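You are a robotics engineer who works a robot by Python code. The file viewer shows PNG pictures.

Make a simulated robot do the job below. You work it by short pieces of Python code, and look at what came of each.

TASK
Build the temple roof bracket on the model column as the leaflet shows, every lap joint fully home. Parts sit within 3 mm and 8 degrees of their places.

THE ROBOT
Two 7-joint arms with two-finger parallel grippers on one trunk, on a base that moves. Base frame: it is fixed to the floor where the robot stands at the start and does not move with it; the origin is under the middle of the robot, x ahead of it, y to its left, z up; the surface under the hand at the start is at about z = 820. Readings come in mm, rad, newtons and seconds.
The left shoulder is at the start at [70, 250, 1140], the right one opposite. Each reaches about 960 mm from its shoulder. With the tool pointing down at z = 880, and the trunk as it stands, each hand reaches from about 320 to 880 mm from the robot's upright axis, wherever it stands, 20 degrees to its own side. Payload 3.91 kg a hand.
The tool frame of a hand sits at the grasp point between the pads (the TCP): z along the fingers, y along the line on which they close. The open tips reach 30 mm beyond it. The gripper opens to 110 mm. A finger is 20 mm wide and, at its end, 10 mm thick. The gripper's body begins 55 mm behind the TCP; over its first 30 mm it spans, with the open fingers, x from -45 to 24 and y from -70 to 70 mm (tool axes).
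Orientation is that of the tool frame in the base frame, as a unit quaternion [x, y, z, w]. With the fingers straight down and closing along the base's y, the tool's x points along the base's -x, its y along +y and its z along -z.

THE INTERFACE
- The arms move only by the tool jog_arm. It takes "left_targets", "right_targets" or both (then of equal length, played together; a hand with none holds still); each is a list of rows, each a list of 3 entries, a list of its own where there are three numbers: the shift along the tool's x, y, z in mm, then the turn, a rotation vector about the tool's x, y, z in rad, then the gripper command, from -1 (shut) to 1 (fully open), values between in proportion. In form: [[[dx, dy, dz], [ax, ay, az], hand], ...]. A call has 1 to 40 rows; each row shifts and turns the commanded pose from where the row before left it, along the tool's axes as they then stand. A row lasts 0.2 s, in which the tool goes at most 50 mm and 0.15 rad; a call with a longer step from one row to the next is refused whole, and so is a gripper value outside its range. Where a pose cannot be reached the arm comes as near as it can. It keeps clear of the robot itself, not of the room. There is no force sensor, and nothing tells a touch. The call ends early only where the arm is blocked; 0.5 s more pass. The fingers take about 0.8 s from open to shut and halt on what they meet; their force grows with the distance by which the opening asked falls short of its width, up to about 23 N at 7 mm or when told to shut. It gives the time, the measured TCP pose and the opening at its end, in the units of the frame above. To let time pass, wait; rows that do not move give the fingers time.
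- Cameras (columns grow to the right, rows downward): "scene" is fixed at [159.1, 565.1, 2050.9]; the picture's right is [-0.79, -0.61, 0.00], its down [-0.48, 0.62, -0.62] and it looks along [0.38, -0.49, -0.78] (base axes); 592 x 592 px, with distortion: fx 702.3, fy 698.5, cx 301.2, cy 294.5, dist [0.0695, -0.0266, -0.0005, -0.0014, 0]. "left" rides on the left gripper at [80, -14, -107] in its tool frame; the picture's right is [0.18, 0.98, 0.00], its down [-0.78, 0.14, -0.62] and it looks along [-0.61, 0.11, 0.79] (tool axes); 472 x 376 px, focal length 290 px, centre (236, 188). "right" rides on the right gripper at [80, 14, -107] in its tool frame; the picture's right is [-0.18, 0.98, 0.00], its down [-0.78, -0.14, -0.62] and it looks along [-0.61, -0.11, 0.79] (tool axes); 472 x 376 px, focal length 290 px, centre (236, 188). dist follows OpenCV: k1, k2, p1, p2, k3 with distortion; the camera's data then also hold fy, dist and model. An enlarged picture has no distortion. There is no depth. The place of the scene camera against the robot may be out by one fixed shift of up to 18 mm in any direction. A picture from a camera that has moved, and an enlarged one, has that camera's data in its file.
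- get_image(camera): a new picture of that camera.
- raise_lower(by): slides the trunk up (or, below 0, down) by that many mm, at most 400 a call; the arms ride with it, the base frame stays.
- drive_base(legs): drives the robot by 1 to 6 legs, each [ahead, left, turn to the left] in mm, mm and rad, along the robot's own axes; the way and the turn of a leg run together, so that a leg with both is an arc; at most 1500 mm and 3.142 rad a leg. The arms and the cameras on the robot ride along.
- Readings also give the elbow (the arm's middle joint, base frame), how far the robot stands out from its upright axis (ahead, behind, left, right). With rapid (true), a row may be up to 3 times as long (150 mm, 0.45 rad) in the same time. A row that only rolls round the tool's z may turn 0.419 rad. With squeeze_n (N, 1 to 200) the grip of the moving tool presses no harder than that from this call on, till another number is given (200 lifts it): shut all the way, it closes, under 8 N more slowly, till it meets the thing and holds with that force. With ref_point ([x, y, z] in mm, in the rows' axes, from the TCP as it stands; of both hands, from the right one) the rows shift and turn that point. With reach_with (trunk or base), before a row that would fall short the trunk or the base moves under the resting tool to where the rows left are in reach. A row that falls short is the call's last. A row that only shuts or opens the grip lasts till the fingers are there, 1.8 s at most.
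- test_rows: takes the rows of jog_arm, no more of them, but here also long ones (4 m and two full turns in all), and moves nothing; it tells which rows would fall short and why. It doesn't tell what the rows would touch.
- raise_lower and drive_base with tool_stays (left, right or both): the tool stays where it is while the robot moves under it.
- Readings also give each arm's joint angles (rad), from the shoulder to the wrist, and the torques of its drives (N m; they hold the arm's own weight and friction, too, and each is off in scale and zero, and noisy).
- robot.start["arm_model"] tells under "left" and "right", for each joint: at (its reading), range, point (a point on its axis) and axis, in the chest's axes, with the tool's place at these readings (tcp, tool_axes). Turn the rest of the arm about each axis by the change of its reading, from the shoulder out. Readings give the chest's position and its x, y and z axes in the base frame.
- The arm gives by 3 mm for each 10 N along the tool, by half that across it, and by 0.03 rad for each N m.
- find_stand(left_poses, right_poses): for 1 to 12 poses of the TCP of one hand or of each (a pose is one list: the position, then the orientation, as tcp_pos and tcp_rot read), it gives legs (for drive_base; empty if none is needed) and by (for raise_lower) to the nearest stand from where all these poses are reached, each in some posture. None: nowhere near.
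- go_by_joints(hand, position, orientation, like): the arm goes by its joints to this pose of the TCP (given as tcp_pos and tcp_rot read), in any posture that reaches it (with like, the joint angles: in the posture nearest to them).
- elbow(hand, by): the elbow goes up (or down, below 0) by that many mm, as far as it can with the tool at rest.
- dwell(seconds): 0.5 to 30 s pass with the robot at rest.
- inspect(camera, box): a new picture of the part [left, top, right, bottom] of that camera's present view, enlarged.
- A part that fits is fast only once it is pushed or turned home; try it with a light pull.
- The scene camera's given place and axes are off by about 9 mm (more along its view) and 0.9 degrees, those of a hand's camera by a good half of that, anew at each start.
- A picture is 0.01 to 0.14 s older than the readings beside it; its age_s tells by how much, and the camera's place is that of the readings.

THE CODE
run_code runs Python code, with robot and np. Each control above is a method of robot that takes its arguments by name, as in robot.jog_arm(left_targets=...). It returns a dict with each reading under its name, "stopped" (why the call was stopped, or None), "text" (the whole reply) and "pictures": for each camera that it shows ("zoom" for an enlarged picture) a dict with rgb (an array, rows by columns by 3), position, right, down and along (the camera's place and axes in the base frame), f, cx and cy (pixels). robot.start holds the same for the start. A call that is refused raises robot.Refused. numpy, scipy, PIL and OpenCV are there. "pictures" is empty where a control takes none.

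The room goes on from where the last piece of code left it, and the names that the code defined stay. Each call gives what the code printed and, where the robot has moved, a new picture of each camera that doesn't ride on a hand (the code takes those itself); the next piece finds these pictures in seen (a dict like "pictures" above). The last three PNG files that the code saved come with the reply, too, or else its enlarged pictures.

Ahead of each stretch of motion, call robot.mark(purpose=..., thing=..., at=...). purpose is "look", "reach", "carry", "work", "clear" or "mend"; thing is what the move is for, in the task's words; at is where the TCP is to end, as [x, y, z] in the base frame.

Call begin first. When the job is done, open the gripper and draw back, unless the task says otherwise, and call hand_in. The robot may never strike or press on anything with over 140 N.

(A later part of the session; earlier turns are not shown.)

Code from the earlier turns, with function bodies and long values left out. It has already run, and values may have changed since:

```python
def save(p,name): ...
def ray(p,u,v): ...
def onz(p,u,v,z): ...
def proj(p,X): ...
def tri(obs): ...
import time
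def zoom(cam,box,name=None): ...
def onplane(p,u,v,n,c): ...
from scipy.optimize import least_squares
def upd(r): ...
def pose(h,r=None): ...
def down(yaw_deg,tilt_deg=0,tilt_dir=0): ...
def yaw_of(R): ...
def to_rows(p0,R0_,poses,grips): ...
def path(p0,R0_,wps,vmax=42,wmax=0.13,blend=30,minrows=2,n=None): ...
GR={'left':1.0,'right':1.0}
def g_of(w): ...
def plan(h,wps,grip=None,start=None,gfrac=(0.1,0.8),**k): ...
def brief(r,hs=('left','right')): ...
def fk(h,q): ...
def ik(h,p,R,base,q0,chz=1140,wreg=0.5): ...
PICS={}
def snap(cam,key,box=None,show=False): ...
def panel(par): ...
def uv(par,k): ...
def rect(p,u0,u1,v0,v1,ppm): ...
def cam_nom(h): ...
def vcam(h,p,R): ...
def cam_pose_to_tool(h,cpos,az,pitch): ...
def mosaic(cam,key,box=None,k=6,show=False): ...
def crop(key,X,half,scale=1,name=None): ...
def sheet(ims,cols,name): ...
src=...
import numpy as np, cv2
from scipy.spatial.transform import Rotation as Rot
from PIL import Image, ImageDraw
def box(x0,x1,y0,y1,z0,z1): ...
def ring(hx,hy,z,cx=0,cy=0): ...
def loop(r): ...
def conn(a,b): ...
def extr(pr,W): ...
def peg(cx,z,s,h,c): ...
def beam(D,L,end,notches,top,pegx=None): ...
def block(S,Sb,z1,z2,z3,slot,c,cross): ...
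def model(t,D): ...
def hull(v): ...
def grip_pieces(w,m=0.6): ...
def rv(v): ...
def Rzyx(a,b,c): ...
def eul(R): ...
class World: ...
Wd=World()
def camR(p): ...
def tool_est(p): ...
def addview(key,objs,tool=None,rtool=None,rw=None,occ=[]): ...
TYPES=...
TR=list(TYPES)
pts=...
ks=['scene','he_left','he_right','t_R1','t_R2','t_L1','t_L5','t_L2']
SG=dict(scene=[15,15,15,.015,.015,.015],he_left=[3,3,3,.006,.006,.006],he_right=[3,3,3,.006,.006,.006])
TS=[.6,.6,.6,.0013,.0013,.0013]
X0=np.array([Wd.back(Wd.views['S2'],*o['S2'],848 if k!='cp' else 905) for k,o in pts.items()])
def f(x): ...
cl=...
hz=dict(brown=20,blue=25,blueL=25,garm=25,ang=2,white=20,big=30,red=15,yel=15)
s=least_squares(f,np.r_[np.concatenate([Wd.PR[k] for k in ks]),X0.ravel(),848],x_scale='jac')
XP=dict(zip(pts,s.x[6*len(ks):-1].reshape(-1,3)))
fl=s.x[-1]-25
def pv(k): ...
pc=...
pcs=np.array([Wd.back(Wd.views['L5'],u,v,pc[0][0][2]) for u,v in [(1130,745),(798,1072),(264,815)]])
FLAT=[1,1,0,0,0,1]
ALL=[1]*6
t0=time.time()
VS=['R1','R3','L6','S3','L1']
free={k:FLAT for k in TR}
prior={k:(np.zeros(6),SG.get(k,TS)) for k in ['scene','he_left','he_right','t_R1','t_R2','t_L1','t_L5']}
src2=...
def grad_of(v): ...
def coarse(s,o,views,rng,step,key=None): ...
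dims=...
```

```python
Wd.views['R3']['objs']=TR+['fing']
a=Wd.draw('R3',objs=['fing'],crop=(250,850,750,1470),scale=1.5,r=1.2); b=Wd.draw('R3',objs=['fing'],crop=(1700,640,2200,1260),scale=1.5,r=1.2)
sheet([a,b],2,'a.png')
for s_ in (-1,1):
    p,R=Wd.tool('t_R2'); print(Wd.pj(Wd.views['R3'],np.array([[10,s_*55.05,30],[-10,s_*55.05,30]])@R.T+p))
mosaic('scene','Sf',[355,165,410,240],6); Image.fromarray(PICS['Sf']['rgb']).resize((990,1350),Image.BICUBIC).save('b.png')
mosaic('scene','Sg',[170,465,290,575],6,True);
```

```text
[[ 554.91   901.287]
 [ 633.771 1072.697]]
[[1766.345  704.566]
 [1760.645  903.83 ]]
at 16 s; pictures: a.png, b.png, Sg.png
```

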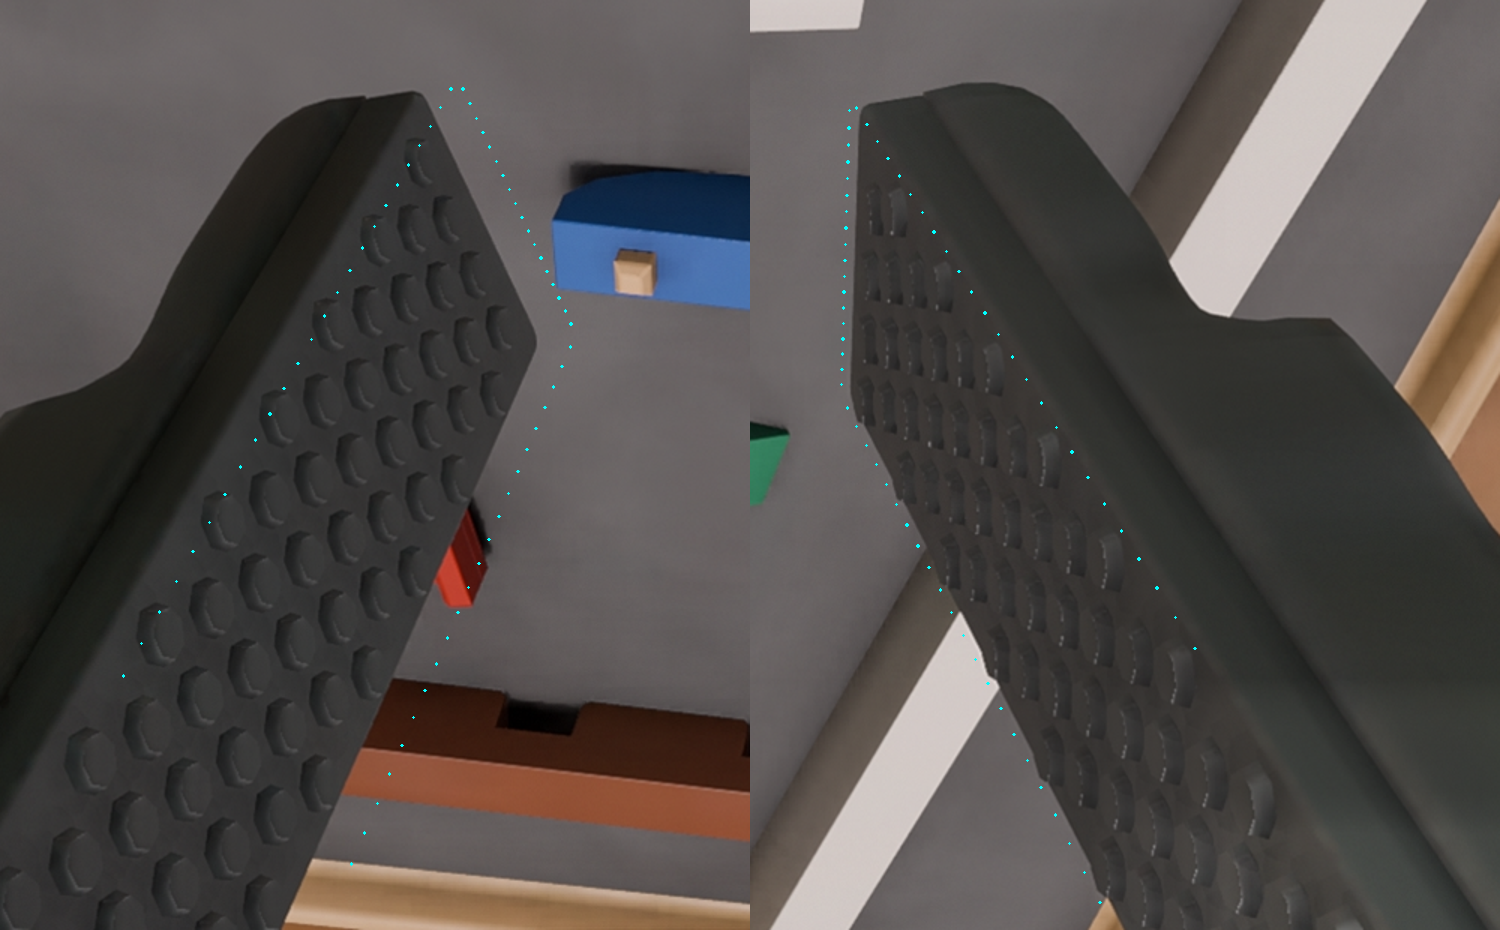

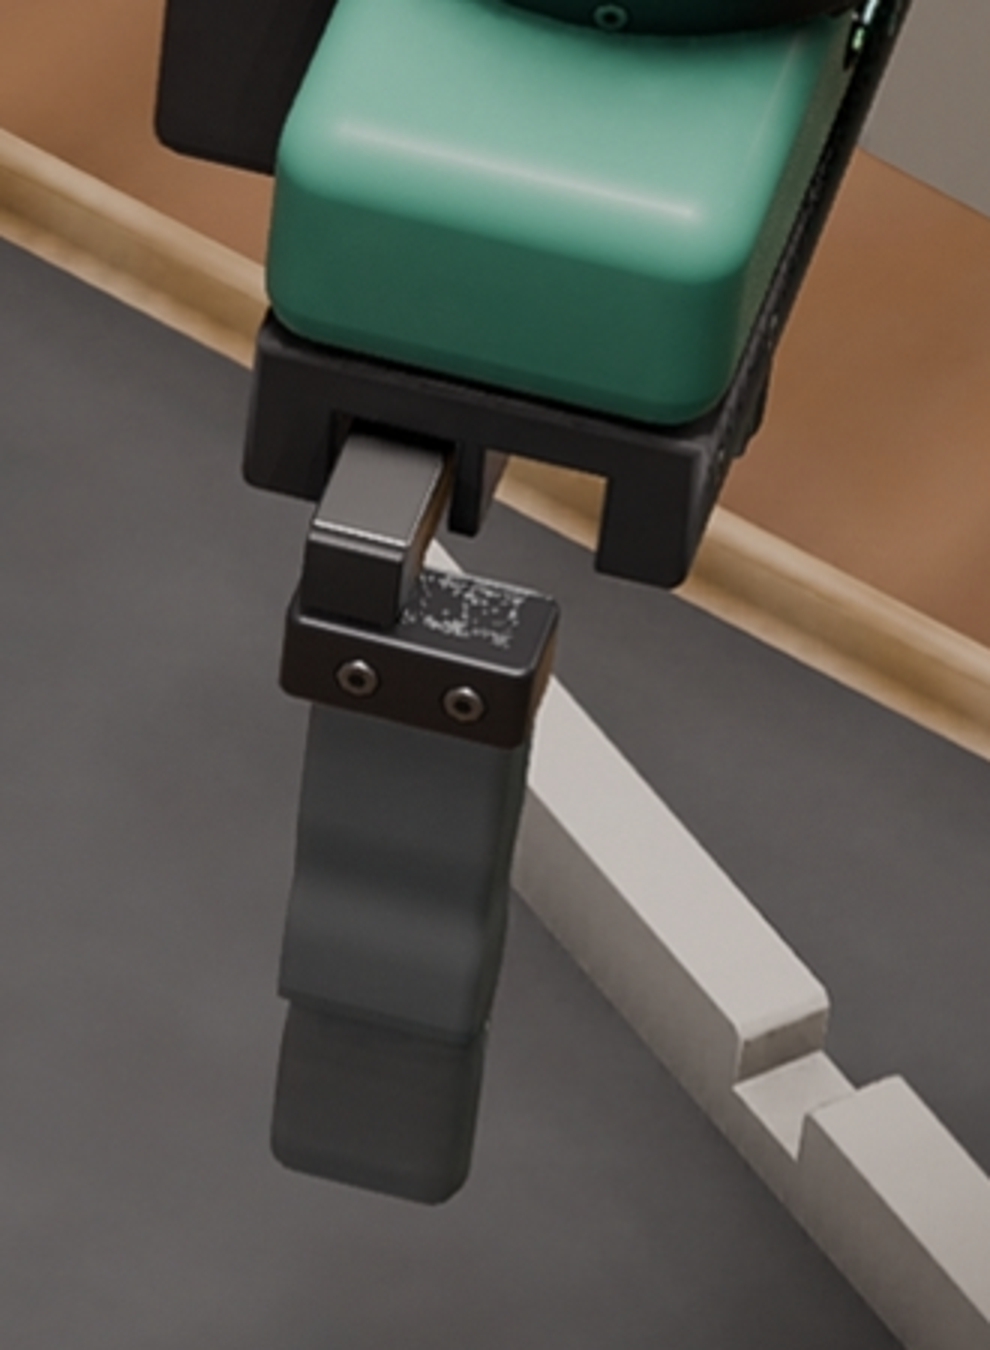

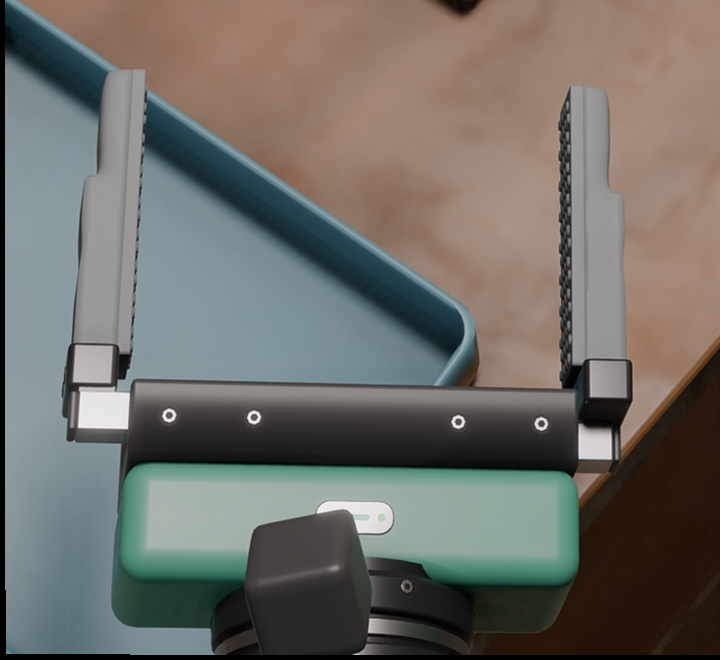

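```python
exec(src.replace("nd=D['ND']","nd=D['ND'] if top else D['NDb']").split('def hull')[0]); 
src=src.replace("nd=D['ND']","nd=D['ND'] if top else D['NDb']"); open('vis.py','w').write(src)
Wd.D['NDb']=10.0; Wd.D['fo']=1.2; Wd._mc.clear()
for k in ['R1','L1','L6']: Wd.views[k]['objs']=[o for o in Wd.views[k]['objs'] if o!='fing']+['fing']
def keep_cam(hk,tools,fn):
    "change the hand-eye with fn, but keep the cameras where they are"
    h=hk[3:]; old={t:Wd.cam(dict(cam=h,tool=t)) for t in tools}; fn()
    for t in tools:
        tt,C=Wd.tool(hk); R=old[t][1]@C.T; p=old[t][0]-R@tt; Wd.PR[t]=np.r_[p-Wd.base[t][0],Rot.from_matrix(R@Wd.base[t][1].T).as_rotvec()]
def fit_f(hk,vs):
    print(Wd.coarse('fing',vs,{0:6,1:6,2:6},{0:.3,1:.3,2:.3},key=hk))
    Wd.solve(vs,{hk:[1,1,1,0,0,0]},dims={'fo':(1.2,0.3),'fw':(20,0.3)},objs=['fing'],rads=(10,6,4,3)); print(Wd.PR[hk],Wd.D['fo'],Wd.D['fw'])
keep_cam('he_right',['t_R1','t_R2'],lambda:fit_f('he_right',['R3']))
keep_cam('he_left',['t_L1','t_L5'],lambda:fit_f('he_left',['L1']))
dims={k:(v,1.0) for k,v in Wd.D.items() if k not in('P',)}; dims['fo']=(1.0,0.3); dims['fw']=(20,0.3)
Wd.solve(VS,free,prior,dims,rads=(5,4,3,3),inner=2,verbose=False)
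print({k:round(v,2) for k,v in Wd.D.items()}); print([Wd.stat[k].get('fing') for k in VS])
for k in prior: print(k,Wd.PR[k][:3],Wd.PR[k][3:]*1000,[round(Wd.sd[(k,j)]*(1 if j<3 else 1000),2) for j in range(6)])
print(Wd.PR['floor'],Wd.sd[('floor',0)],Wd.PR['col'])
for k in TR: print(k,Wd.PR[k][:2],round(np.degrees(Wd.PR[k][5]),1))
a=Wd.draw('R3',objs=['fing'],crop=(250,850,750,1470),scale=1.5,r=1.2); b=Wd.draw('R3',objs=['fing'],crop=(1700,640,2200,1260),scale=1.5,r=1.2)
sheet([a,b],2,'a.png')
```

```text
(array([-2.4, -1.2,  4.8]), np.float64(0.3033616076484287))
[ -0.988   1.24  340.311   0.003  -0.      0.   ] 1.2 20.0
(array([-2.1,  2.1,  3.6]), np.float64(0.3569611831492511))
[-10.416   5.45  119.523   0.001   0.012  -0.001] 1.2 20.0
{'W': 13.97, 'H': 19.44, 'NW': 14.74, 'ND': 10.1, 'ch': 1.58, 'P': 48, 'PL': 82.16, 'LA': 124.04, 'LL': 192.28, 'LW': 216.25, 'LB': 179.77, 'LG': 219.93, 'gt': 2.4, 'gs': 34.05, 'a1': 22.27, 'a2': 13.49, 'b2': 1.65, 'a3': 4.2, 'b3': 6.19, 'b4': 12.05, 'ps': 5.96, 'ph': 5.38, 'pc': 1.43, 'S': 26.08, 'Sb': 19.35, 'z1': 5.88, 'z2': 9.66, 'z3': 16.7, 'slot': 14.8, 'yslot': 14.75, 'BS': 52.16, 'BSb': 37.93, 'Bz1': 12.06, 'Bz2': 20.63, 'Bz3': 32.62, 'Bslot': 14.79, 'cs': 11.94, 'chh': 9.98, 'cc': 1.5, 'cr': 19.52, 'pz': 59.22, 'pS': 138.68, 'pt': 16.0, 'fw': 20.02, 'fo': 1.04, 'NDb': 9.92}
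[(9, 38, 1.93), (23, 50, 0.72), (26, 26, 0.04), None, (14, 40, 1.79)]
scene [-14.432  -4.195  -6.391] [ 1.546 10.122 -3.111] [np.float64(0.98), np.float64(0.97), np.float64(1.29), np.float64(0.47), np.float64(0.41), np.float64(0.9)]
he_left [-8.625  3.773  3.426] [ 1.144 12.808 -0.44 ] [np.float64(0.38), np.float64(0.21), np.float64(0.74), np.float64(1.19), np.float64(1.06), np.float64(1.05)]
he_right [ 1.94   2.648 -0.611] [ 3.139 -0.022  0.172] [np.float64(0.41), np.float64(0.23), np.float64(0.8), np.float64(1.0), np.float64(1.06), np.float64(1.27)]
t_R1 [-0.348 -0.697  0.474] [ 0.208 -0.037 -0.845] [np.float64(0.42), np.float64(0.41), np.float64(0.43), np.float64(0.97), np.float64(0.99), np.float64(0.92)]
t_R2 [ 0.312  0.813 -0.45 ] [-0.358 -0.16   0.806] [np.float64(0.38), np.float64(0.39), np.float64(0.43), np.float64(0.97), np.float64(0.97), np.float64(0.92)]
t_L1 [-0.106 -0.115 -0.036] [0.042 0.254 0.032] [np.float64(0.43), np.float64(0.47), np.float64(0.54), np.float64(1.22), np.float64(1.16), np.float64(1.08)]
t_L5 [0.165 0.007 0.021] [-0.356 -0.42   0.073] [np.float64(0.52), np.float64(0.52), np.float64(0.54), np.float64(1.08), np.float64(1.07), np.float64(1.14)]
[827.099] 0.6157004309894589 [624.036 115.96  901.101   0.      0.      0.061]
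big [ 882.374 -540.703] 70.2
brown [ 920.574 -393.997] -91.5
blue1 [ 788.987 -366.826] -89.7
blue2 [ 834.469 -266.488] 179.3
blue3 [ 481.307 -267.967] -83.2
blueL [ 519.417 -471.182] -91.6
garm [ 900.708 -160.591] -77.6
ang [ 739.583 -267.161] -91.1
white1 [ 655.433 -495.229] 156.2
white2 [ 670.342 -285.034] 99.9
white3 [ 734.81  -115.806] 173.8
yel1 [ 831.126 -181.504] 87.7
yel2 [ 610.891 -187.799] 89.1
redA [ 863.653 -464.219] 191.2
redB [ 856.864 -348.691] -39.1
redC [ 865.749 -303.955] -18.5
redD [ 595.268 -104.301] -79.4
redE [ 581.217 -286.407] -52.2
redF [ 581.915 -377.524] -89.2
redG [ 484.737 -420.873] 218.0
redH [ 479.714 -372.059] 252.3
at 16 s; pictures: a.png
```

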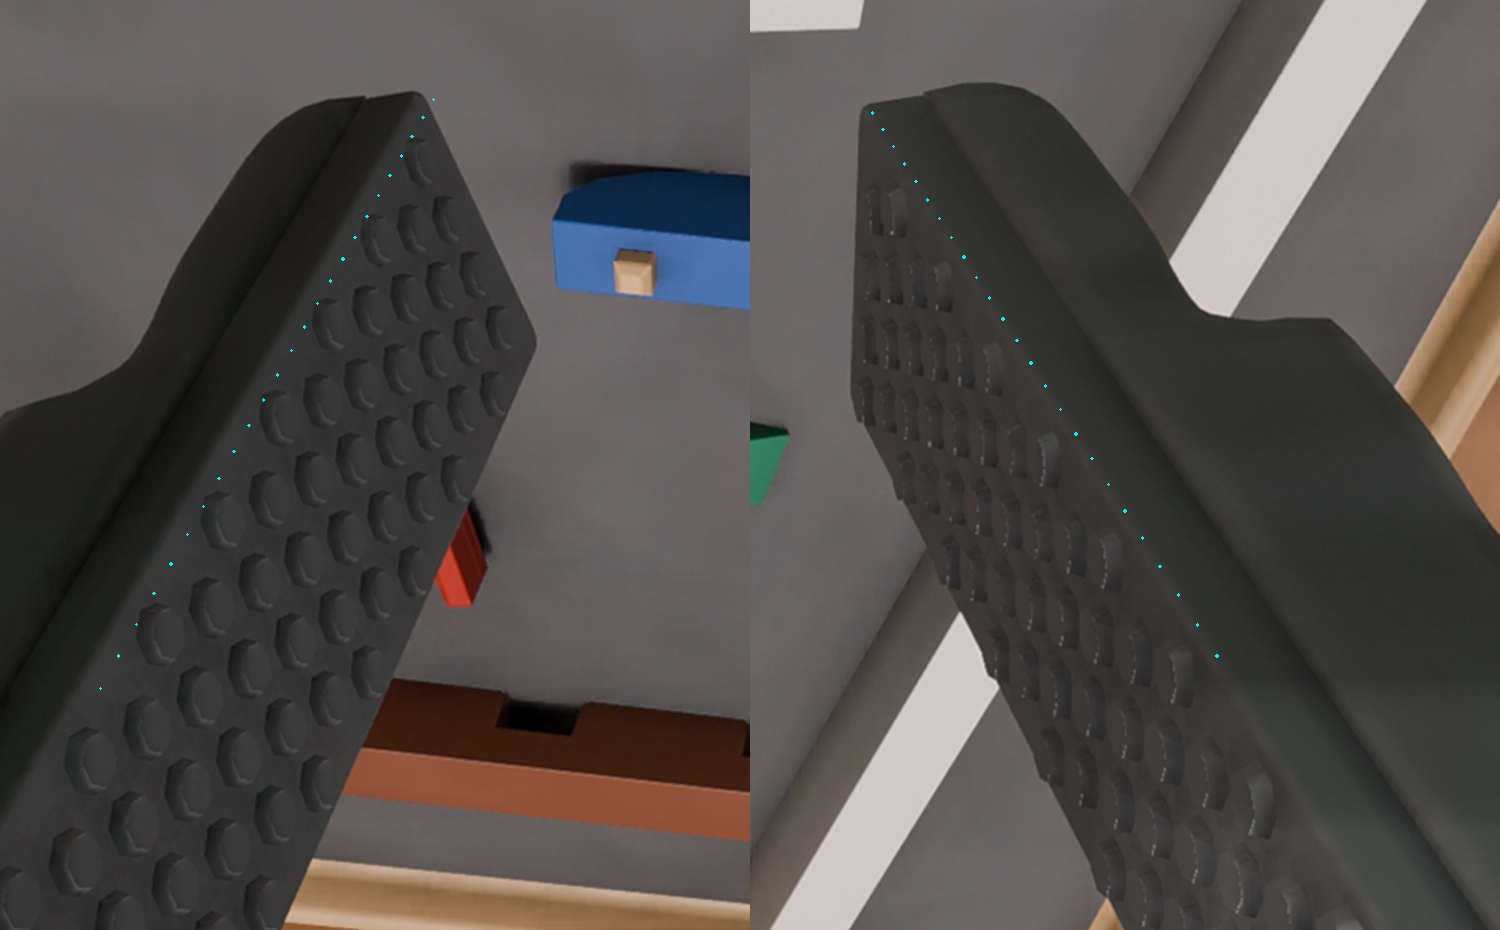

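```python
src=src.replace("k*(v['w']/2+0.6),k*(v['w']/2+9)","k*(v['w']/2+s.D['fo']+0.4),k*(v['w']/2+9)")
open('vis.py','w').write(src)
def reload_vis():
    old=Wd.__dict__; exec(open('vis.py').read(),globals()); exec(open('vis2.py').read(),globals())
    w=World(); w.__dict__.update(old); w._mc={}; globals()['Wd']=w
reload_vis(); Wd.D['fo']=1.0; Wd.D['fw']=20
for hk,tl,vs in (('he_right',['t_R1','t_R2'],['R3']),('he_left',['t_L1','t_L5'],['L1'])):
    def fn():
        print(Wd.coarse('fing',vs,{0:5,1:5,2:5},{0:.25,1:.25,2:.25},key=hk))
        Wd.solve(vs,{hk:[1,1,1,0,0,0]},{hk:(Wd.PR[hk].copy(),[2]*6)},objs=['fing'],rads=(8,5,3)); print(Wd.PR[hk])
    keep_cam(hk,tl,fn)
Wd.solve(VS,free,prior,dims,rads=(5,4,3,3),inner=2,verbose=False)
print(Wd.D['fo'],Wd.D['fw'],[Wd.stat[k].get('fing') for k in VS])
for k in prior: print(k,Wd.PR[k][:3],Wd.PR[k][3:]*1000)
print(Wd.PR['floor'],Wd.sd[('floor',0)],Wd.PR['col'],Wd.PR['big'])
a=Wd.draw('R3',objs=['fing'],crop=(250,850,750,1470),scale=1.5,r=1.2); b=Wd.draw('R3',objs=['fing'],crop=(1700,640,2200,1260),scale=1.5,r=1.2)
sheet([a,b],2,'a.png')
```

```text
(array([-1.  ,  0.75,  1.25]), np.float64(0.4313785707146191))
R3 {'fing': (79, 134, 0.9)}
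[ 0.849  3.305  0.569  0.003 -0.     0.   ]
(array([-0.5 , -0.25,  0.5 ]), np.float64(0.52976540621444))
L1 {'fing': (99, 101, 0.13)}
[-9.05   3.578  3.84   0.001  0.013 -0.   ]
1.2032577518316412 19.689991425240386 [(94, 98, 0.26), (104, 133, 0.18), (41, 67, 0.28), None, (78, 101, 0.31)]
scene [-14.131  -4.449  -7.437] [ 1.563 10.072 -2.724]
he_left [-8.612  3.531  3.395] [ 1.117 12.697 -0.608]
he_right [1.314 3.345 0.094] [ 3.311 -0.275 -0.461]
t_R1 [-0.532 -0.804  0.723] [ 0.366  0.107 -1.098]
t_R2 [ 0.298  0.57  -0.182] [-0.372  0.044  0.524]
t_L1 [ 0.003  0.354 -0.256] [0.736 0.177 0.247]
t_L5 [ 0.253 -0.113 -0.274] [-0.304 -0.635  0.498]
[826.996] 0.5556093657999521 [624.196 116.249 900.948   0.      0.      0.062] [ 882.607 -539.821    0.       0.       0.       1.226]
at 16 s; pictures: a.png
```

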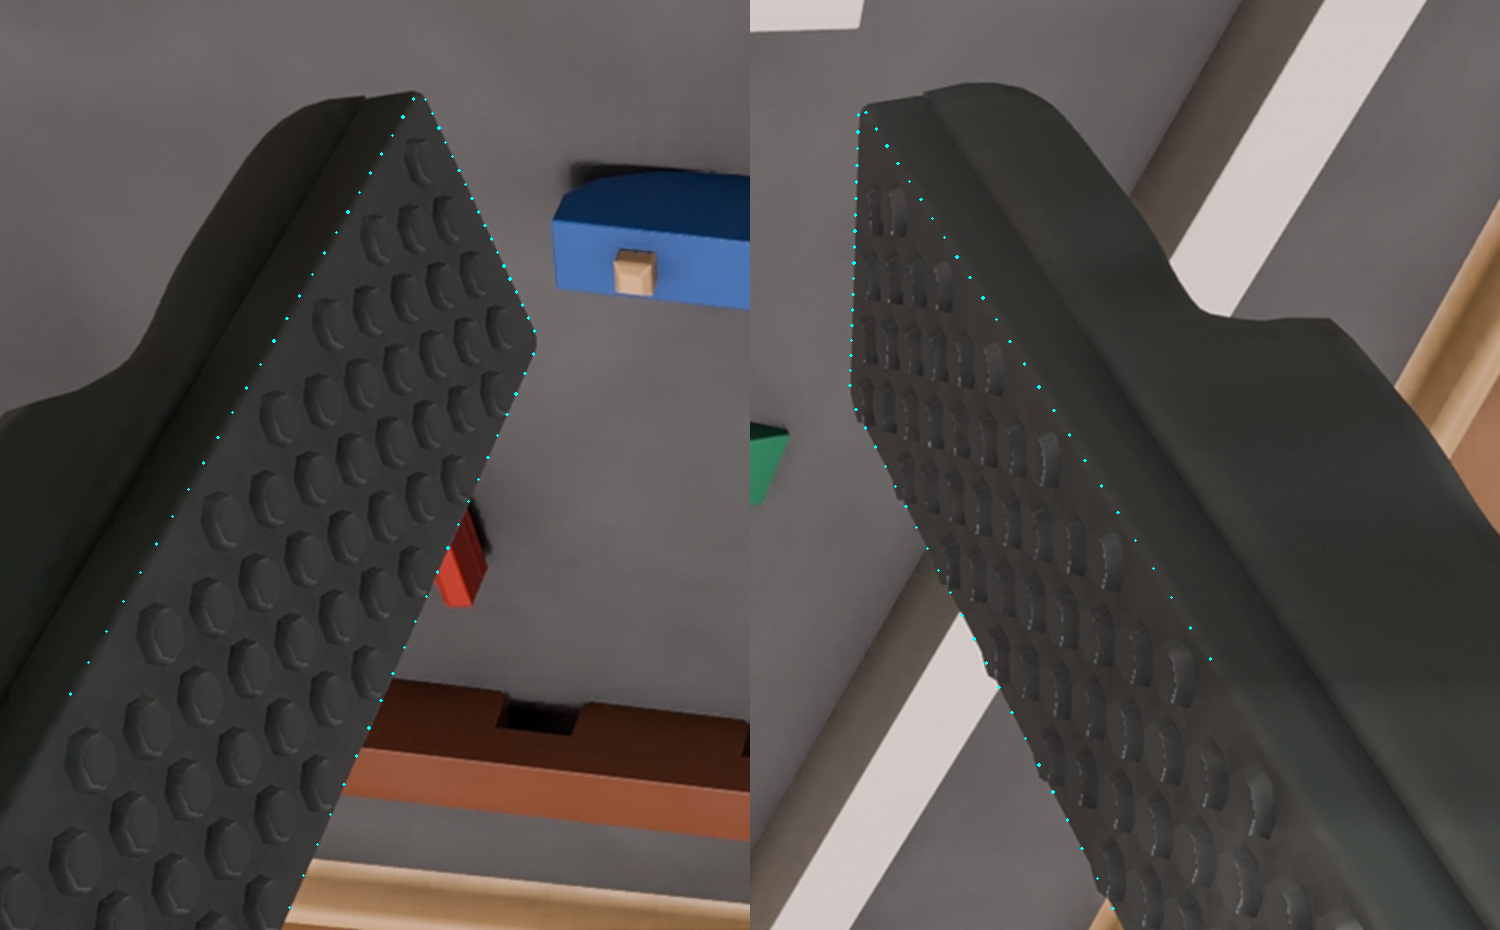

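```python
CMD={'right':(lambda t:(t[0],Rot.from_matrix(t[1])))(Wd.tool('t_R2'))}
LOG=[]
def go(wps,grip=None,pre=[],post=[],test=False,squeeze=None,**k):
    "move the right hand through waypoints from the tracked commanded pose"
    rows=plan('right',wps,grip=grip,start=CMD['right'],**k) if wps else []
    rows=list(pre)+rows+list(post)
    if test: print(len(rows),robot.test_rows(right_targets=rows)['text']); return
    kw={} if squeeze is None else dict(squeeze_n=squeeze)
    r=upd(robot.jog_arm(right_targets=rows,**kw))
    p,R=CMD['right']
    for d,a,g in rows: p=p+R.apply(d); R=R*Rot.from_rotvec(a)
    CMD['right']=(p,R); GR['right']=rows[-1][2]
    mp,mR=pose('right',r); LOG.append((r,p,R))
    print('rows',len(rows),'t',r['t'],'stopped',r['stopped'],'| cmd',p,'read-cmd',mp-p,(mR*R.inv()).as_rotvec()*1000,'w',r['right_gripper_width'],'\n   q',r['right_joint angles'],'tau',r['right_joint torques'],'chest',r['chest position'])
    if 'short' in r['text']: print(r['text'])
    return r
def still(g,n=1): return [[[0,0,0],[0,0,0],float(g)]]*n
def mark(purpose,thing,at): robot.mark(purpose=purpose,thing=thing,at=[round(float(v),1) for v in at])
b=Wd.PR['big']; tgt=np.array([b[0],b[1],827+9+30+45]); Rg=down(np.degrees(b[5]))
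go([(tgt+[-12,10,35],down(np.degrees(b[5])+6)),(tgt,Rg)],grip=g_of(70),test=True)
mark('reach','large yellow block',tgt)
r=go([(tgt+[-12,10,35],down(np.degrees(b[5])+6)),(tgt,Rg)],grip=g_of(70)); brief(r)
mosaic('right','R4',[60,0,440,235],4); addview('R4',TR+['fing']); Wd.draw('R4','a.png');
```

```text
19 every row is in reach
rows 19 t 21.3 stopped None | cmd [ 882.607 -539.821  911.   ] read-cmd [-1.307  0.621  1.3  ] [-1.151  1.636  2.226] w 70.0 
   q [1.292, 1.094, -1.171, 0.984, -1.763, 1.627, -1.049] tau [23.63, 5.69, 6.56, 2.15, 0.0, 0.17, 0.12] chest [76.3, -101.1, 1135.6]
left [487.2 289.1 981.1] yaw -145.25 z-axis [ 0.644 -0.765  0.016] w 110.3 q [1.566, 1.339, -2.016, 2.039, 0.485, 0.602, -2.536] elbow [43.8, 555.9, 1126.0]
right [ 881.3 -539.2  912.3] yaw 70.37 z-axis [-0.002 -0.001 -1.   ] w 70.0 q [1.292, 1.094, -1.171, 0.984, -1.763, 1.627, -1.049] elbow [508.1, -585.9, 1090.2]
t 21.3 stopped None base [73.7, -101.5, 0.317] chest [76.3, -101.1, 1135.6]
at 21 s; pictures: scene, a.png
```

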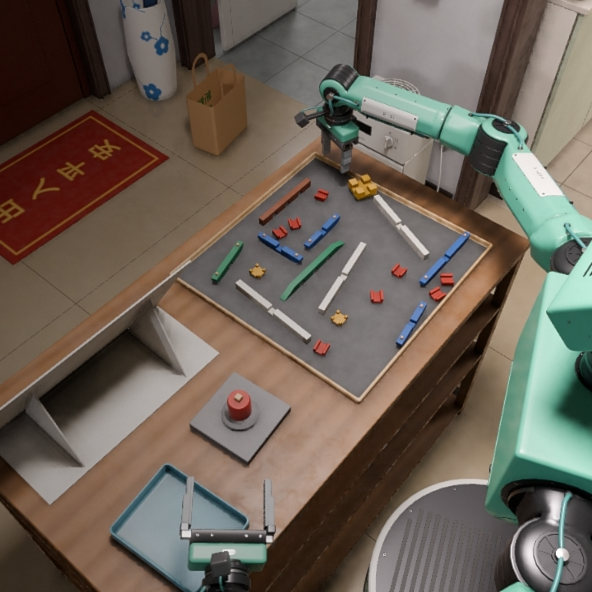

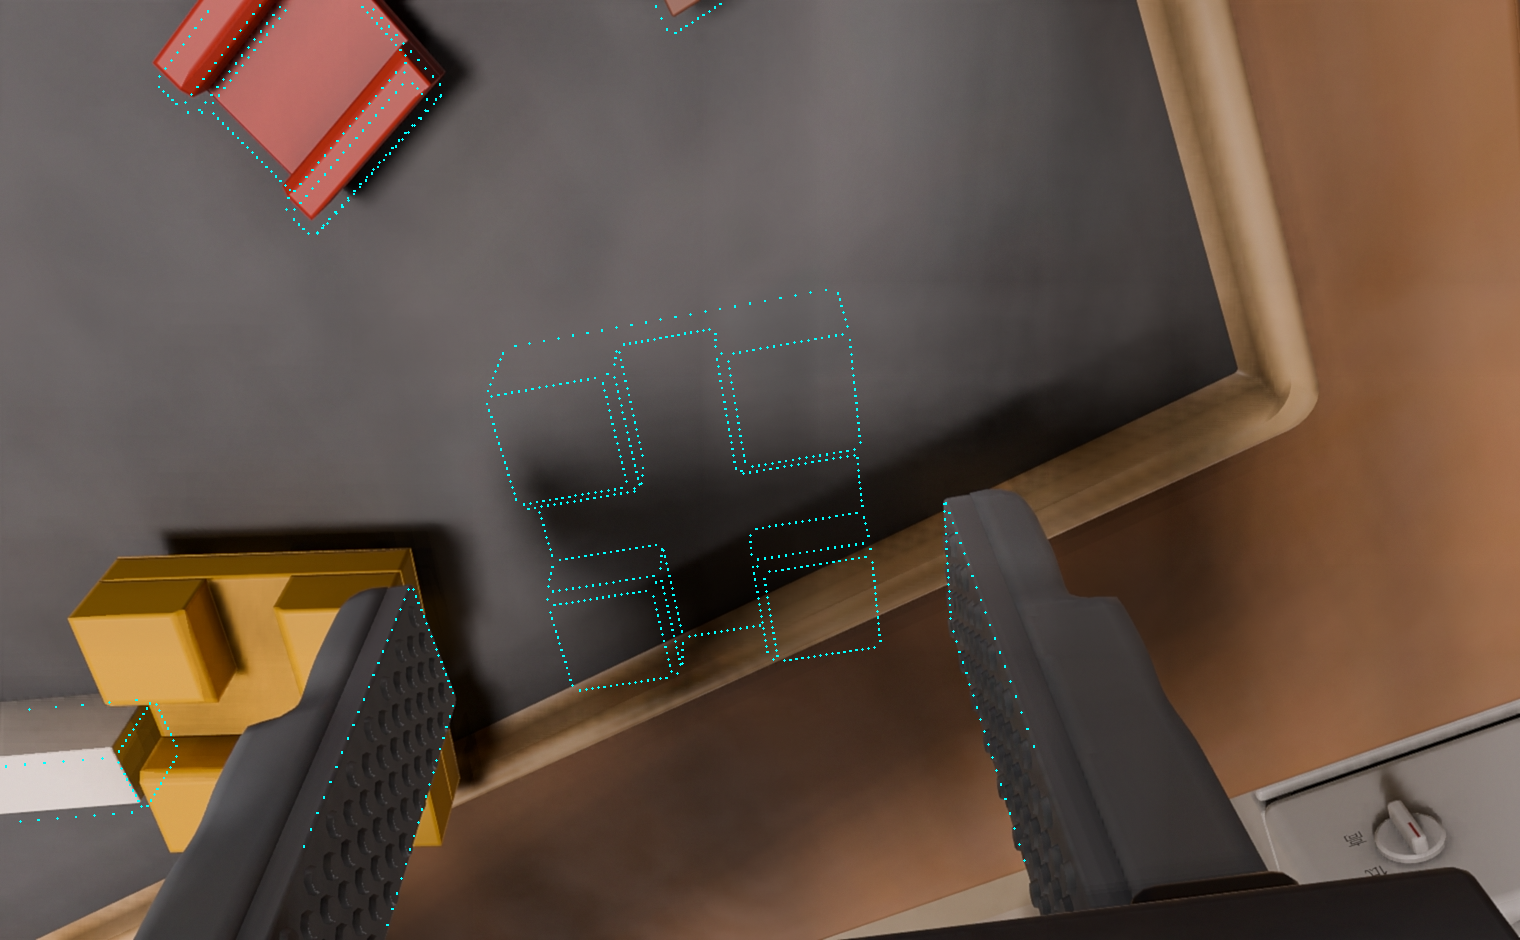

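```python
mosaic('scene','S4',[185,150,480,470],6); addview('S4',TR+['col'],rtool='t_R4',rw=70)
mosaic('left','L7',[150,40,455,235],6); addview('L7',TR+['col'],rtool='t_R4',rw=70)
Wd.draw('S4','a.png',crop=(0,0,1770,1500),scale=0.9); Wd.draw('L7','b.png',crop=(600,0,1500,400),scale=1.8);
print(LOG[-1][0]['text'])
```

```text
t: 21.3
left_tcp_pos: [487.2, 289.1, 981.1]
left_tcp_rot: [0.608, -0.35, 0.67, 0.244]
left_gripper_width: 110.3
left_joint angles: [1.566, 1.339, -2.016, 2.039, 0.485, 0.602, -2.536]
left_joint torques: [11.92, 0.74, 10.83, 2.42, 0.02, 1.01, -0.4]
left_elbow: [43.8, 555.9, 1126.0]
right_tcp_pos: [881.3, -539.2, 912.3]
right_tcp_rot: [0.817, 0.576, -0.001, 0.0]
right_gripper_width: 70.0
right_joint angles: [1.292, 1.094, -1.171, 0.984, -1.763, 1.627, -1.049]
right_joint torques: [23.63, 5.69, 6.56, 2.15, 0.0, 0.17, 0.12]
right_elbow: [508.1, -585.9, 1090.2]
right joints allow a turn about the tool's z of: [4.014, -1.92]
trunk travel left (down, up): [-574.0, 366.0]
robot x, y, heading: [73.7, -101.5, 0.317]
stands out: [718.0, 290.0, 712.0, 722.0]
chest position: [76.3, -101.1, 1135.6]
chest axes: [[0.9499, 0.3125, -0.0032], [-0.3125, 0.9499, 0.0004], [0.0032, 0.0006, 1.0]]
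at 21 s; pictures: a.png, b.png
```

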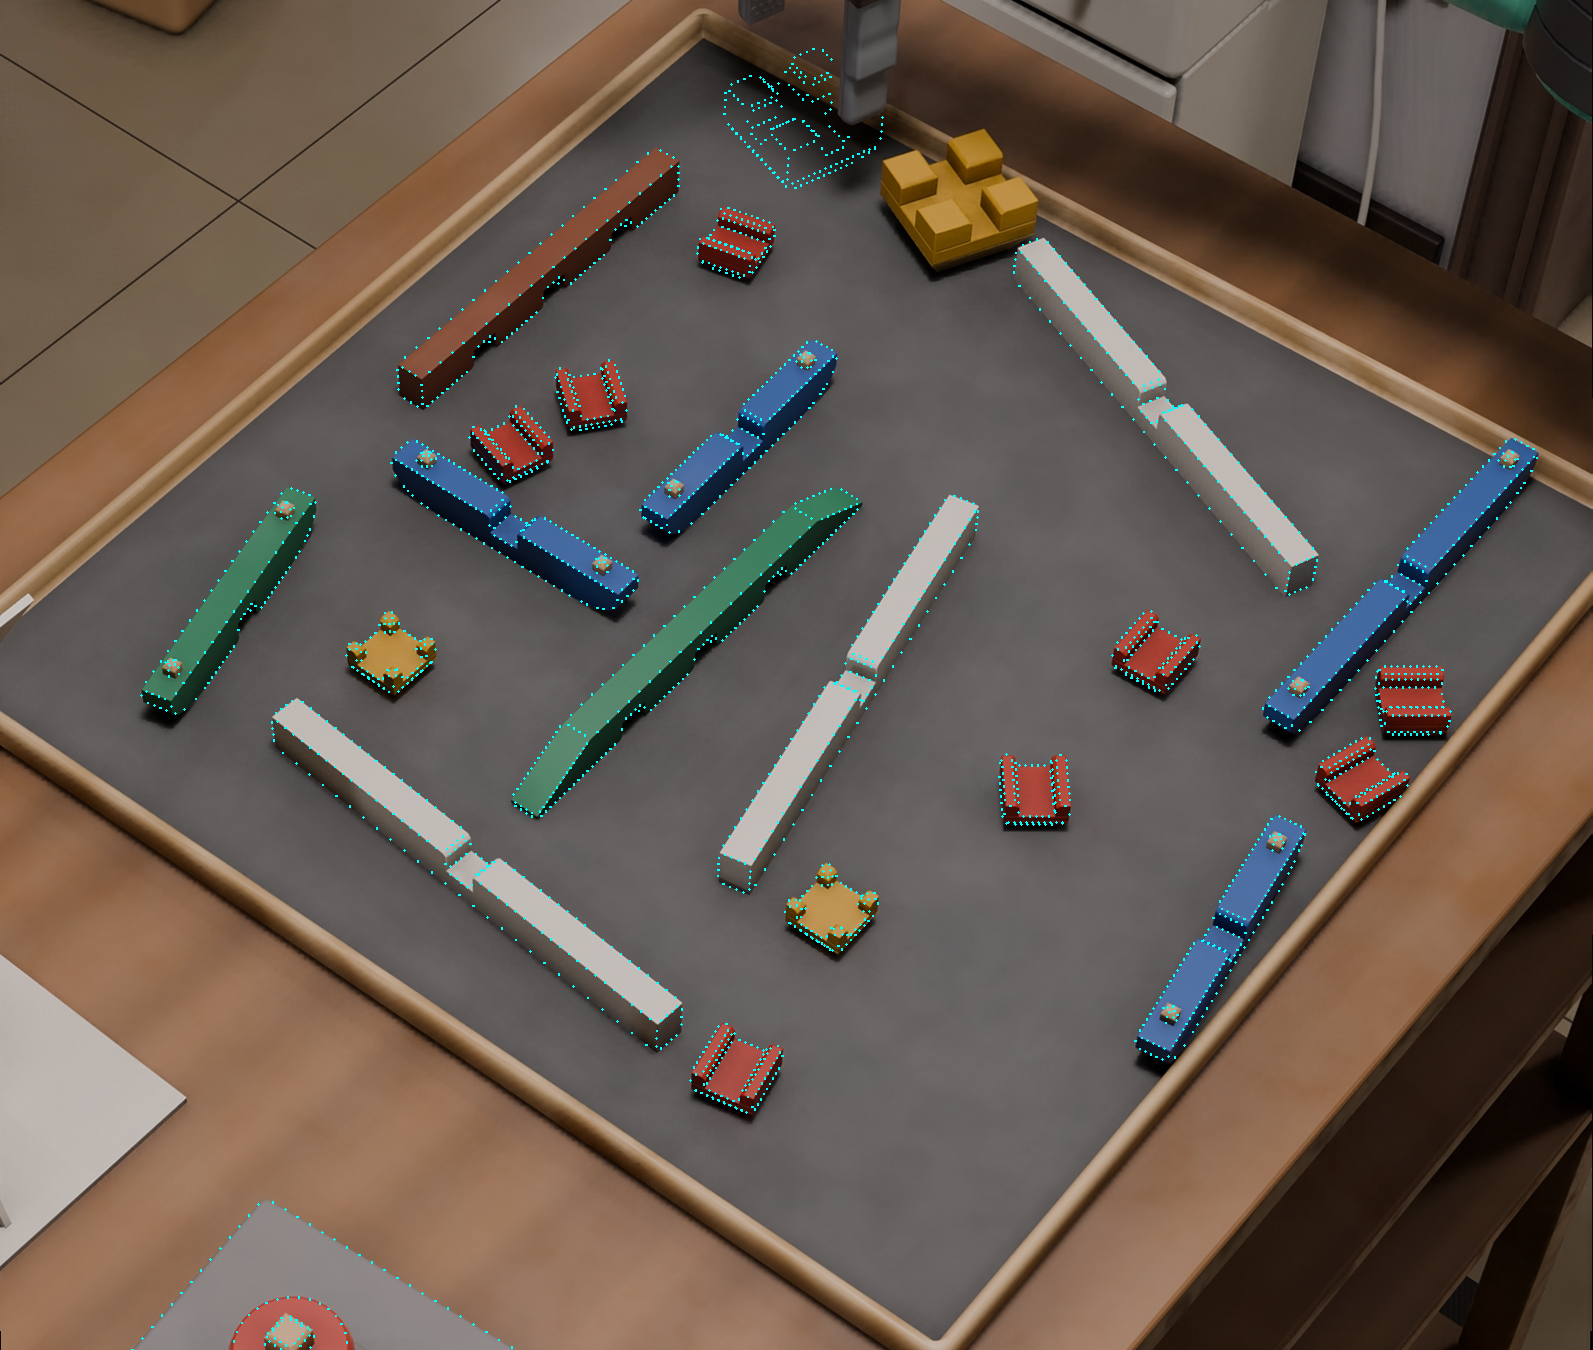

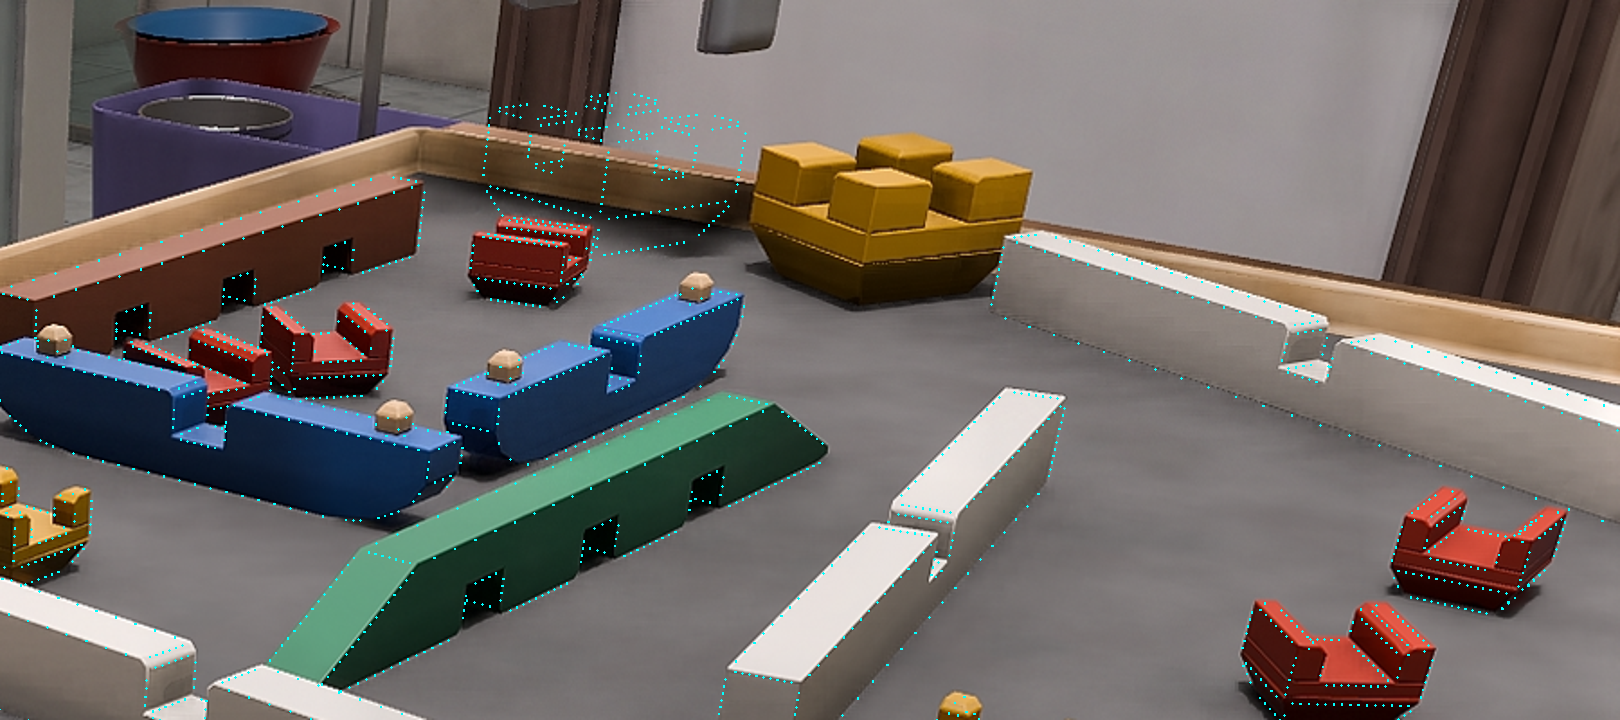

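```python
for k in ['R1','R3','L6','S3','L1','R2','L5','S2','L2']:
    Wd.views[k]['objs']=[('big0' if o=='big' else o) for o in Wd.views[k]['objs']]
Wd.obj['big0']=dict(Wd.obj['big']); Wd.PR['big0']=Wd.PR['big'].copy(); free['big0']=FLAT
X=np.array([Wd.back(Wd.views['S4'],u/0.9,v/0.9,827+32.6) for u,v in [(975,146),(908,168),(943,217),(1010,194)]]); d=X[1]-X[0]+X[2]-X[3]
Wd.PR['big'][:2]=X.mean(0)[:2]; Wd.PR['big'][5]=np.arctan2(d[1],d[0])
print(Wd.coarse('big',['S4'],{0:4,1:4,5:0.1},{0:0.4,1:0.4,5:0.014}))
Wd.solve(['S4'],{'big':FLAT},objs=['big'],rads=(4,3))
print(Wd.coarse(['big','redA','white1'],['R4'],{0:3,1:3,2:3},{0:0.25,1:0.25,2:0.25},key='t_R4'))
for k in ['t_R4','t_L7']: free[k]=ALL; prior[k]=(np.zeros(6),TS)
Wd.solve(['R4','L7'],{'t_R4':ALL,'t_L7':ALL},prior,rads=(8,5,4,3),objs=TR+['col'])
VS=['R1','R3','L6','S3','L1','R4','L7','S4']
Wd.solve(VS,free,prior,dims,rads=(4,3,3),inner=2,verbose=False)
print(Wd.stat['R4'],{k:round(v,2) for k,v in Wd.D.items()})
for k in prior: print(k,Wd.PR[k][:3],Wd.PR[k][3:]*1000)
print(Wd.PR['floor'],Wd.PR['col'],Wd.PR['big'],np.degrees(Wd.PR['big'][5]),Wd.PR['white1'])
print('tool',Wd.tool('t_R4'),CMD['right'][0])
fl=Wd.PR['floor'][0]
print('rim foot',[Wd.back(Wd.views['R4'],u,v,fl) for u,v in [(1237,371),(500,722),(1140,0)]])
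print('rim',[Wd.back(Wd.views['R1'],u,v,fl) for u,v in [(181,96),(470,745)]],[Wd.back(Wd.views['L6'],u,v,fl) for u,v in [(175,301),(1490,722)]])
Wd.draw('R4','a.png');
```

```text
(array([-0.   , -0.4  , -0.016]), np.float64(0.6793711568119161))
S4 {'big': (135, 184, 0.21)}
(array([-1.5 , -2.  , -0.25]), np.float64(0.6828494925308765))
R4 {'big': (197, 236, 0.61), 'brown': (3, 3, 0.22), 'white1': (31, 32, 0.66), 'redA': (112, 160, 0.53)}
L7 {'big': (108, 121, 0.39), 'brown': (75, 79, 0.18), 'blue1': (83, 85, 0.22), 'blue2': (112, 119, 0.2), 'blue3': (56, 112, 0.49), 'blueL': (94, 106, 0.13), 'garm': (77, 85, 0.11), 'ang': (115, 122, 0.12), 'white1': (133, 136, 0.39), 'white2': (119, 123, 0.18), 'white3': (152, 156, 0.41), 'yel1': (56, 63, 0.24), 'yel2': (70, 79, 0.3), 'redA': (38, 56, 0.27), 'redB': (40, 43, 0.32), 'redC': (37, 39, 0.17), 'redD': (80, 88, 0.21), 'redE': (76, 77, 0.31), 'redF': (47, 59, 0.29), 'redG': (60, 70, 0.28), 'redH': (64, 70, 0.36), 'col': (152, 181, 0.34)}
{'big': (191, 233, 0.55), 'brown': (3, 3, 0.1), 'white1': (32, 32, 0.17), 'redA': (116, 160, 0.53), 'fing': (74, 112, 0.56)} {'W': 13.94, 'H': 19.45, 'NW': 14.81, 'ND': 10.08, 'ch': 1.58, 'P': 48, 'PL': 81.98, 'LA': 123.85, 'LL': 191.93, 'LW': 215.88, 'LB': 179.51, 'LG': 219.59, 'gt': 2.41, 'gs': 34.01, 'a1': 22.19, 'a2': 13.59, 'b2': 1.56, 'a3': 4.13, 'b3': 6.27, 'b4': 12.11, 'ps': 5.95, 'ph': 5.41, 'pc': 1.45, 'S': 26.04, 'Sb': 19.35, 'z1': 5.94, 'z2': 9.65, 'z3': 16.69, 'slot': 14.77, 'yslot': 14.73, 'BS': 52.14, 'BSb': 38.0, 'Bz1': 12.13, 'Bz2': 20.53, 'Bz3': 32.55, 'Bslot': 14.77, 'cs': 11.92, 'chh': 9.98, 'cc': 1.5, 'cr': 19.45, 'pz': 59.14, 'pS': 138.5, 'pt': 16.0, 'fw': 19.58, 'fo': 0.83, 'NDb': 9.93}
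scene [-13.906  -5.46   -8.522] [ 1.773 10.051 -1.869]
he_left [-9.073  3.665  4.263] [ 1.349 12.737 -0.232]
he_right [0.812 3.106 0.978] [ 3.029 -0.359 -1.324]
t_R1 [-0.276 -0.522  0.83 ] [ 0.354 -0.114 -1.133]
t_R2 [ 0.462  0.773 -0.02 ] [-0.54  -0.114  0.518]
t_L1 [ 0.053  0.397 -0.17 ] [0.764 0.213 0.915]
t_L5 [ 0.004  0.25  -0.333] [-0.42  -0.296  1.065]
t_R4 [-0.444 -0.837  0.307] [0.277 0.266 1.238]
t_L7 [ 0.222 -0.052 -0.601] [ 0.709 -0.96  -0.694]
[826.576] [624.53  116.194 900.507   0.      0.      0.063] [ 796.03  -538.836    0.       0.       0.       1.088] 62.3097422760835 [ 656.507 -493.943    0.       0.       0.       2.727]
tool (array([ 881.101, -539.358,  912.432]), array([[ 0.335,  0.942, -0.003],
       [ 0.942, -0.335, -0.003],
       [-0.004, -0.002, -1.   ]])) [ 882.607 -539.821  911.   ]
rim foot [array([ 967.248, -574.67 ,  826.576]), array([ 815.408, -573.315,  826.576]), array([ 968.659, -514.719,  826.576])]
rim [array([ 465.791, -567.562,  826.576]), array([ 846.953, -586.599,  826.576])] [array([971.331, -81.697, 826.576]), array([471.678, -77.64 , 826.576])]
at 21 s; pictures: a.png
```

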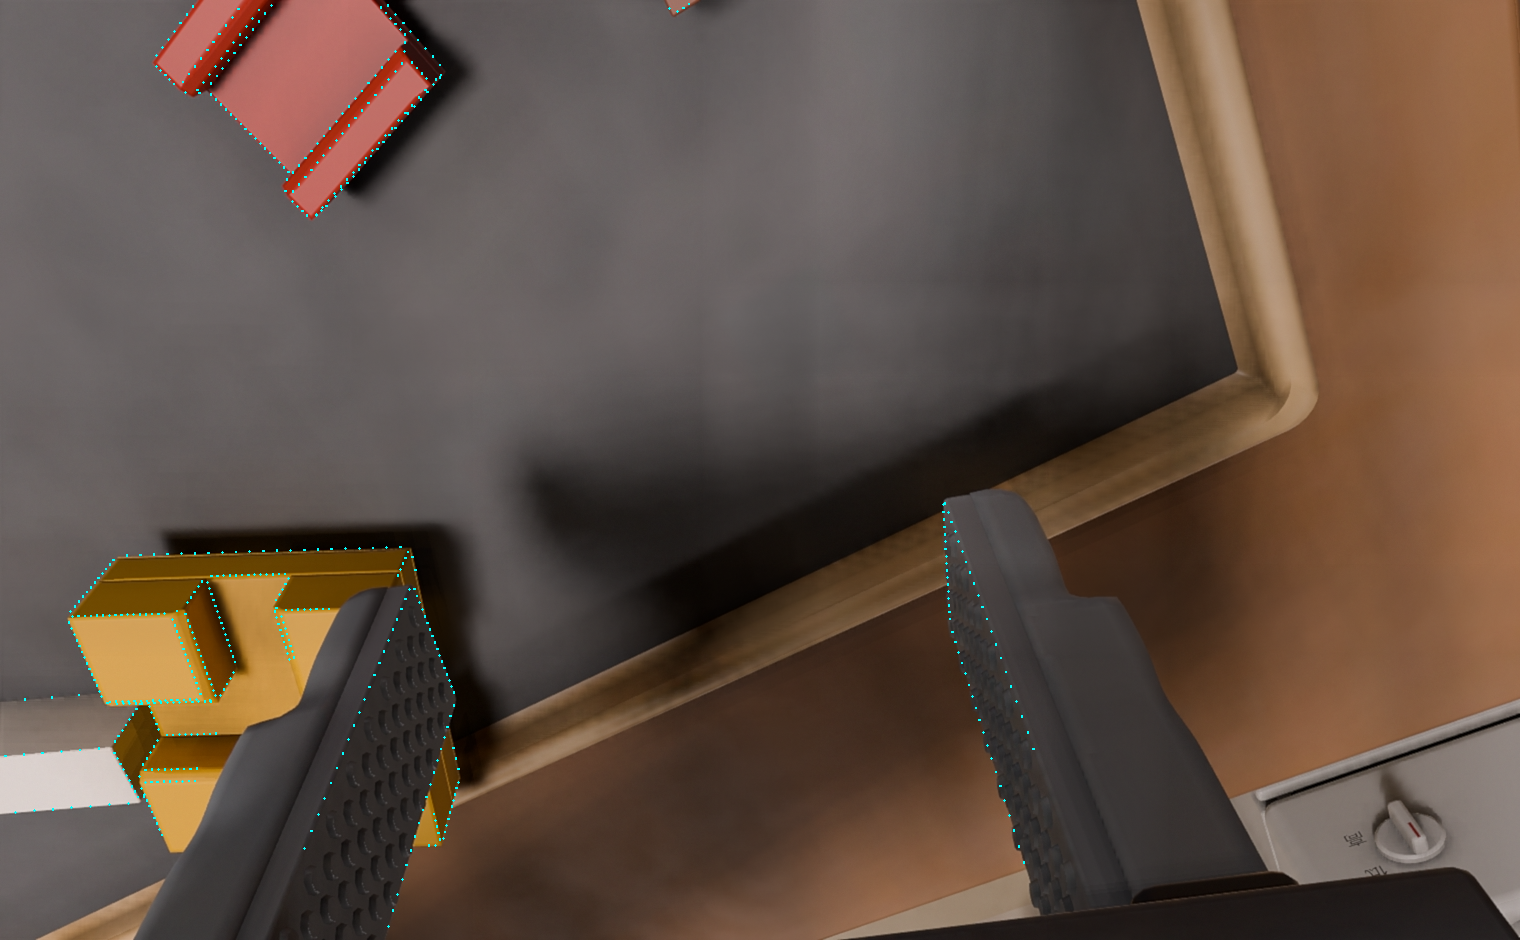

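```python
NV=[10]
def roi(cam,pts,toolpose,pad=6):
    t,C=Wd.tool('he_'+cam); p,R=toolpose; c=(np.array(pts)-(p+R@t))@(R@C); u=236+290.1*c[:,0]/c[:,2]; v=188+290.1*c[:,1]/c[:,2]
    return [max(0,u.min()-pad),max(0,v.min()-pad),min(472,u.max()+pad),min(250,v.max()+pad)]
def look_right(objs,k=4,box=[60,0,440,235]):
    NV[0]+=1; key='R%d'%NV[0]; mosaic('right',key,box,k); addview(key,list(objs)+['fing']); return key
def tool_report(tk):
    p,R=Wd.tool(tk); cp,cR=CMD['right']; e=(Rot.from_matrix(R)*cR.inv()).as_rotvec()
    print('true',p,'true-cmd',p-cp,e*1000,' true-read',Wd.PR[tk][:3],Wd.PR[tk][3:]*1000); return p-cp,e
def grasp_pose(o,yaw_deg,off,tipz):
    "TCP for part o: tool x along yaw, part centre `off` mm along tool +x, finger tips tipz above the floor"
    b=Wd.PR[o]; a=np.radians(yaw_deg); return np.array([b[0]-off*np.cos(a),b[1]-off*np.sin(a),Wd.PR['floor'][0]+tipz+30]),down(yaw_deg)
def check_pick(o,show=True):
    key=look_right(TR); tk='t_'+key; old=Wd.PR[o].copy()
    print('coarse',Wd.coarse(TR,[key],{0:3,1:3,2:2},{0:0.25,1:0.25,2:0.5},key=tk))
    Wd.solve([key],{tk:ALL,o:FLAT},{tk:(np.zeros(6),[1,1,1,.002,.002,.002]),o:(old,[.3,.3,1,1,1,.005])},rads=(8,5,4,3),objs=TR)
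    print('part shift',Wd.PR[o]-old); e=tool_report(tk)
    if show: Wd.draw(key,'a.png')
    return key,e
gp,gR=grasp_pose('big',np.degrees(Wd.PR['big'][5]),-4,10)
mark('reach','large yellow block',gp)
r=go([(gp+[0,0,38],gR)],grip=g_of(61))
key,e=check_pick('big')
```

```text
rows 4 t 22.5 stopped None | cmd [ 797.889 -535.294  904.576] read-cmd [-0.389  0.294  2.224] [ 0.    0.   -0.84] w 61.8 
   q [1.164, 1.325, -1.152, 1.388, -1.672, 1.574, -0.726] tau [18.23, 8.93, 7.92, 1.26, 0.1, 0.14, 0.09] chest [76.0, -101.3, 1135.6]
coarse (array([ 0.5, -1.5, -0.5]), np.float64(0.6255904935317913))
R11 {'big': (416, 514, 0.52), 'white1': (75, 81, 0.27)}
part shift [ 0.129 -0.161  0.     0.     0.     0.001]
true [ 798.298 -535.561  906.183] true-cmd [ 0.409 -0.267  1.607] [-0.197 -0.042 -1.331]  true-read [ 0.773 -1.403  0.044] [ 0.615 -0.59  -0.498]
at 22 s; pictures: scene, a.png
```

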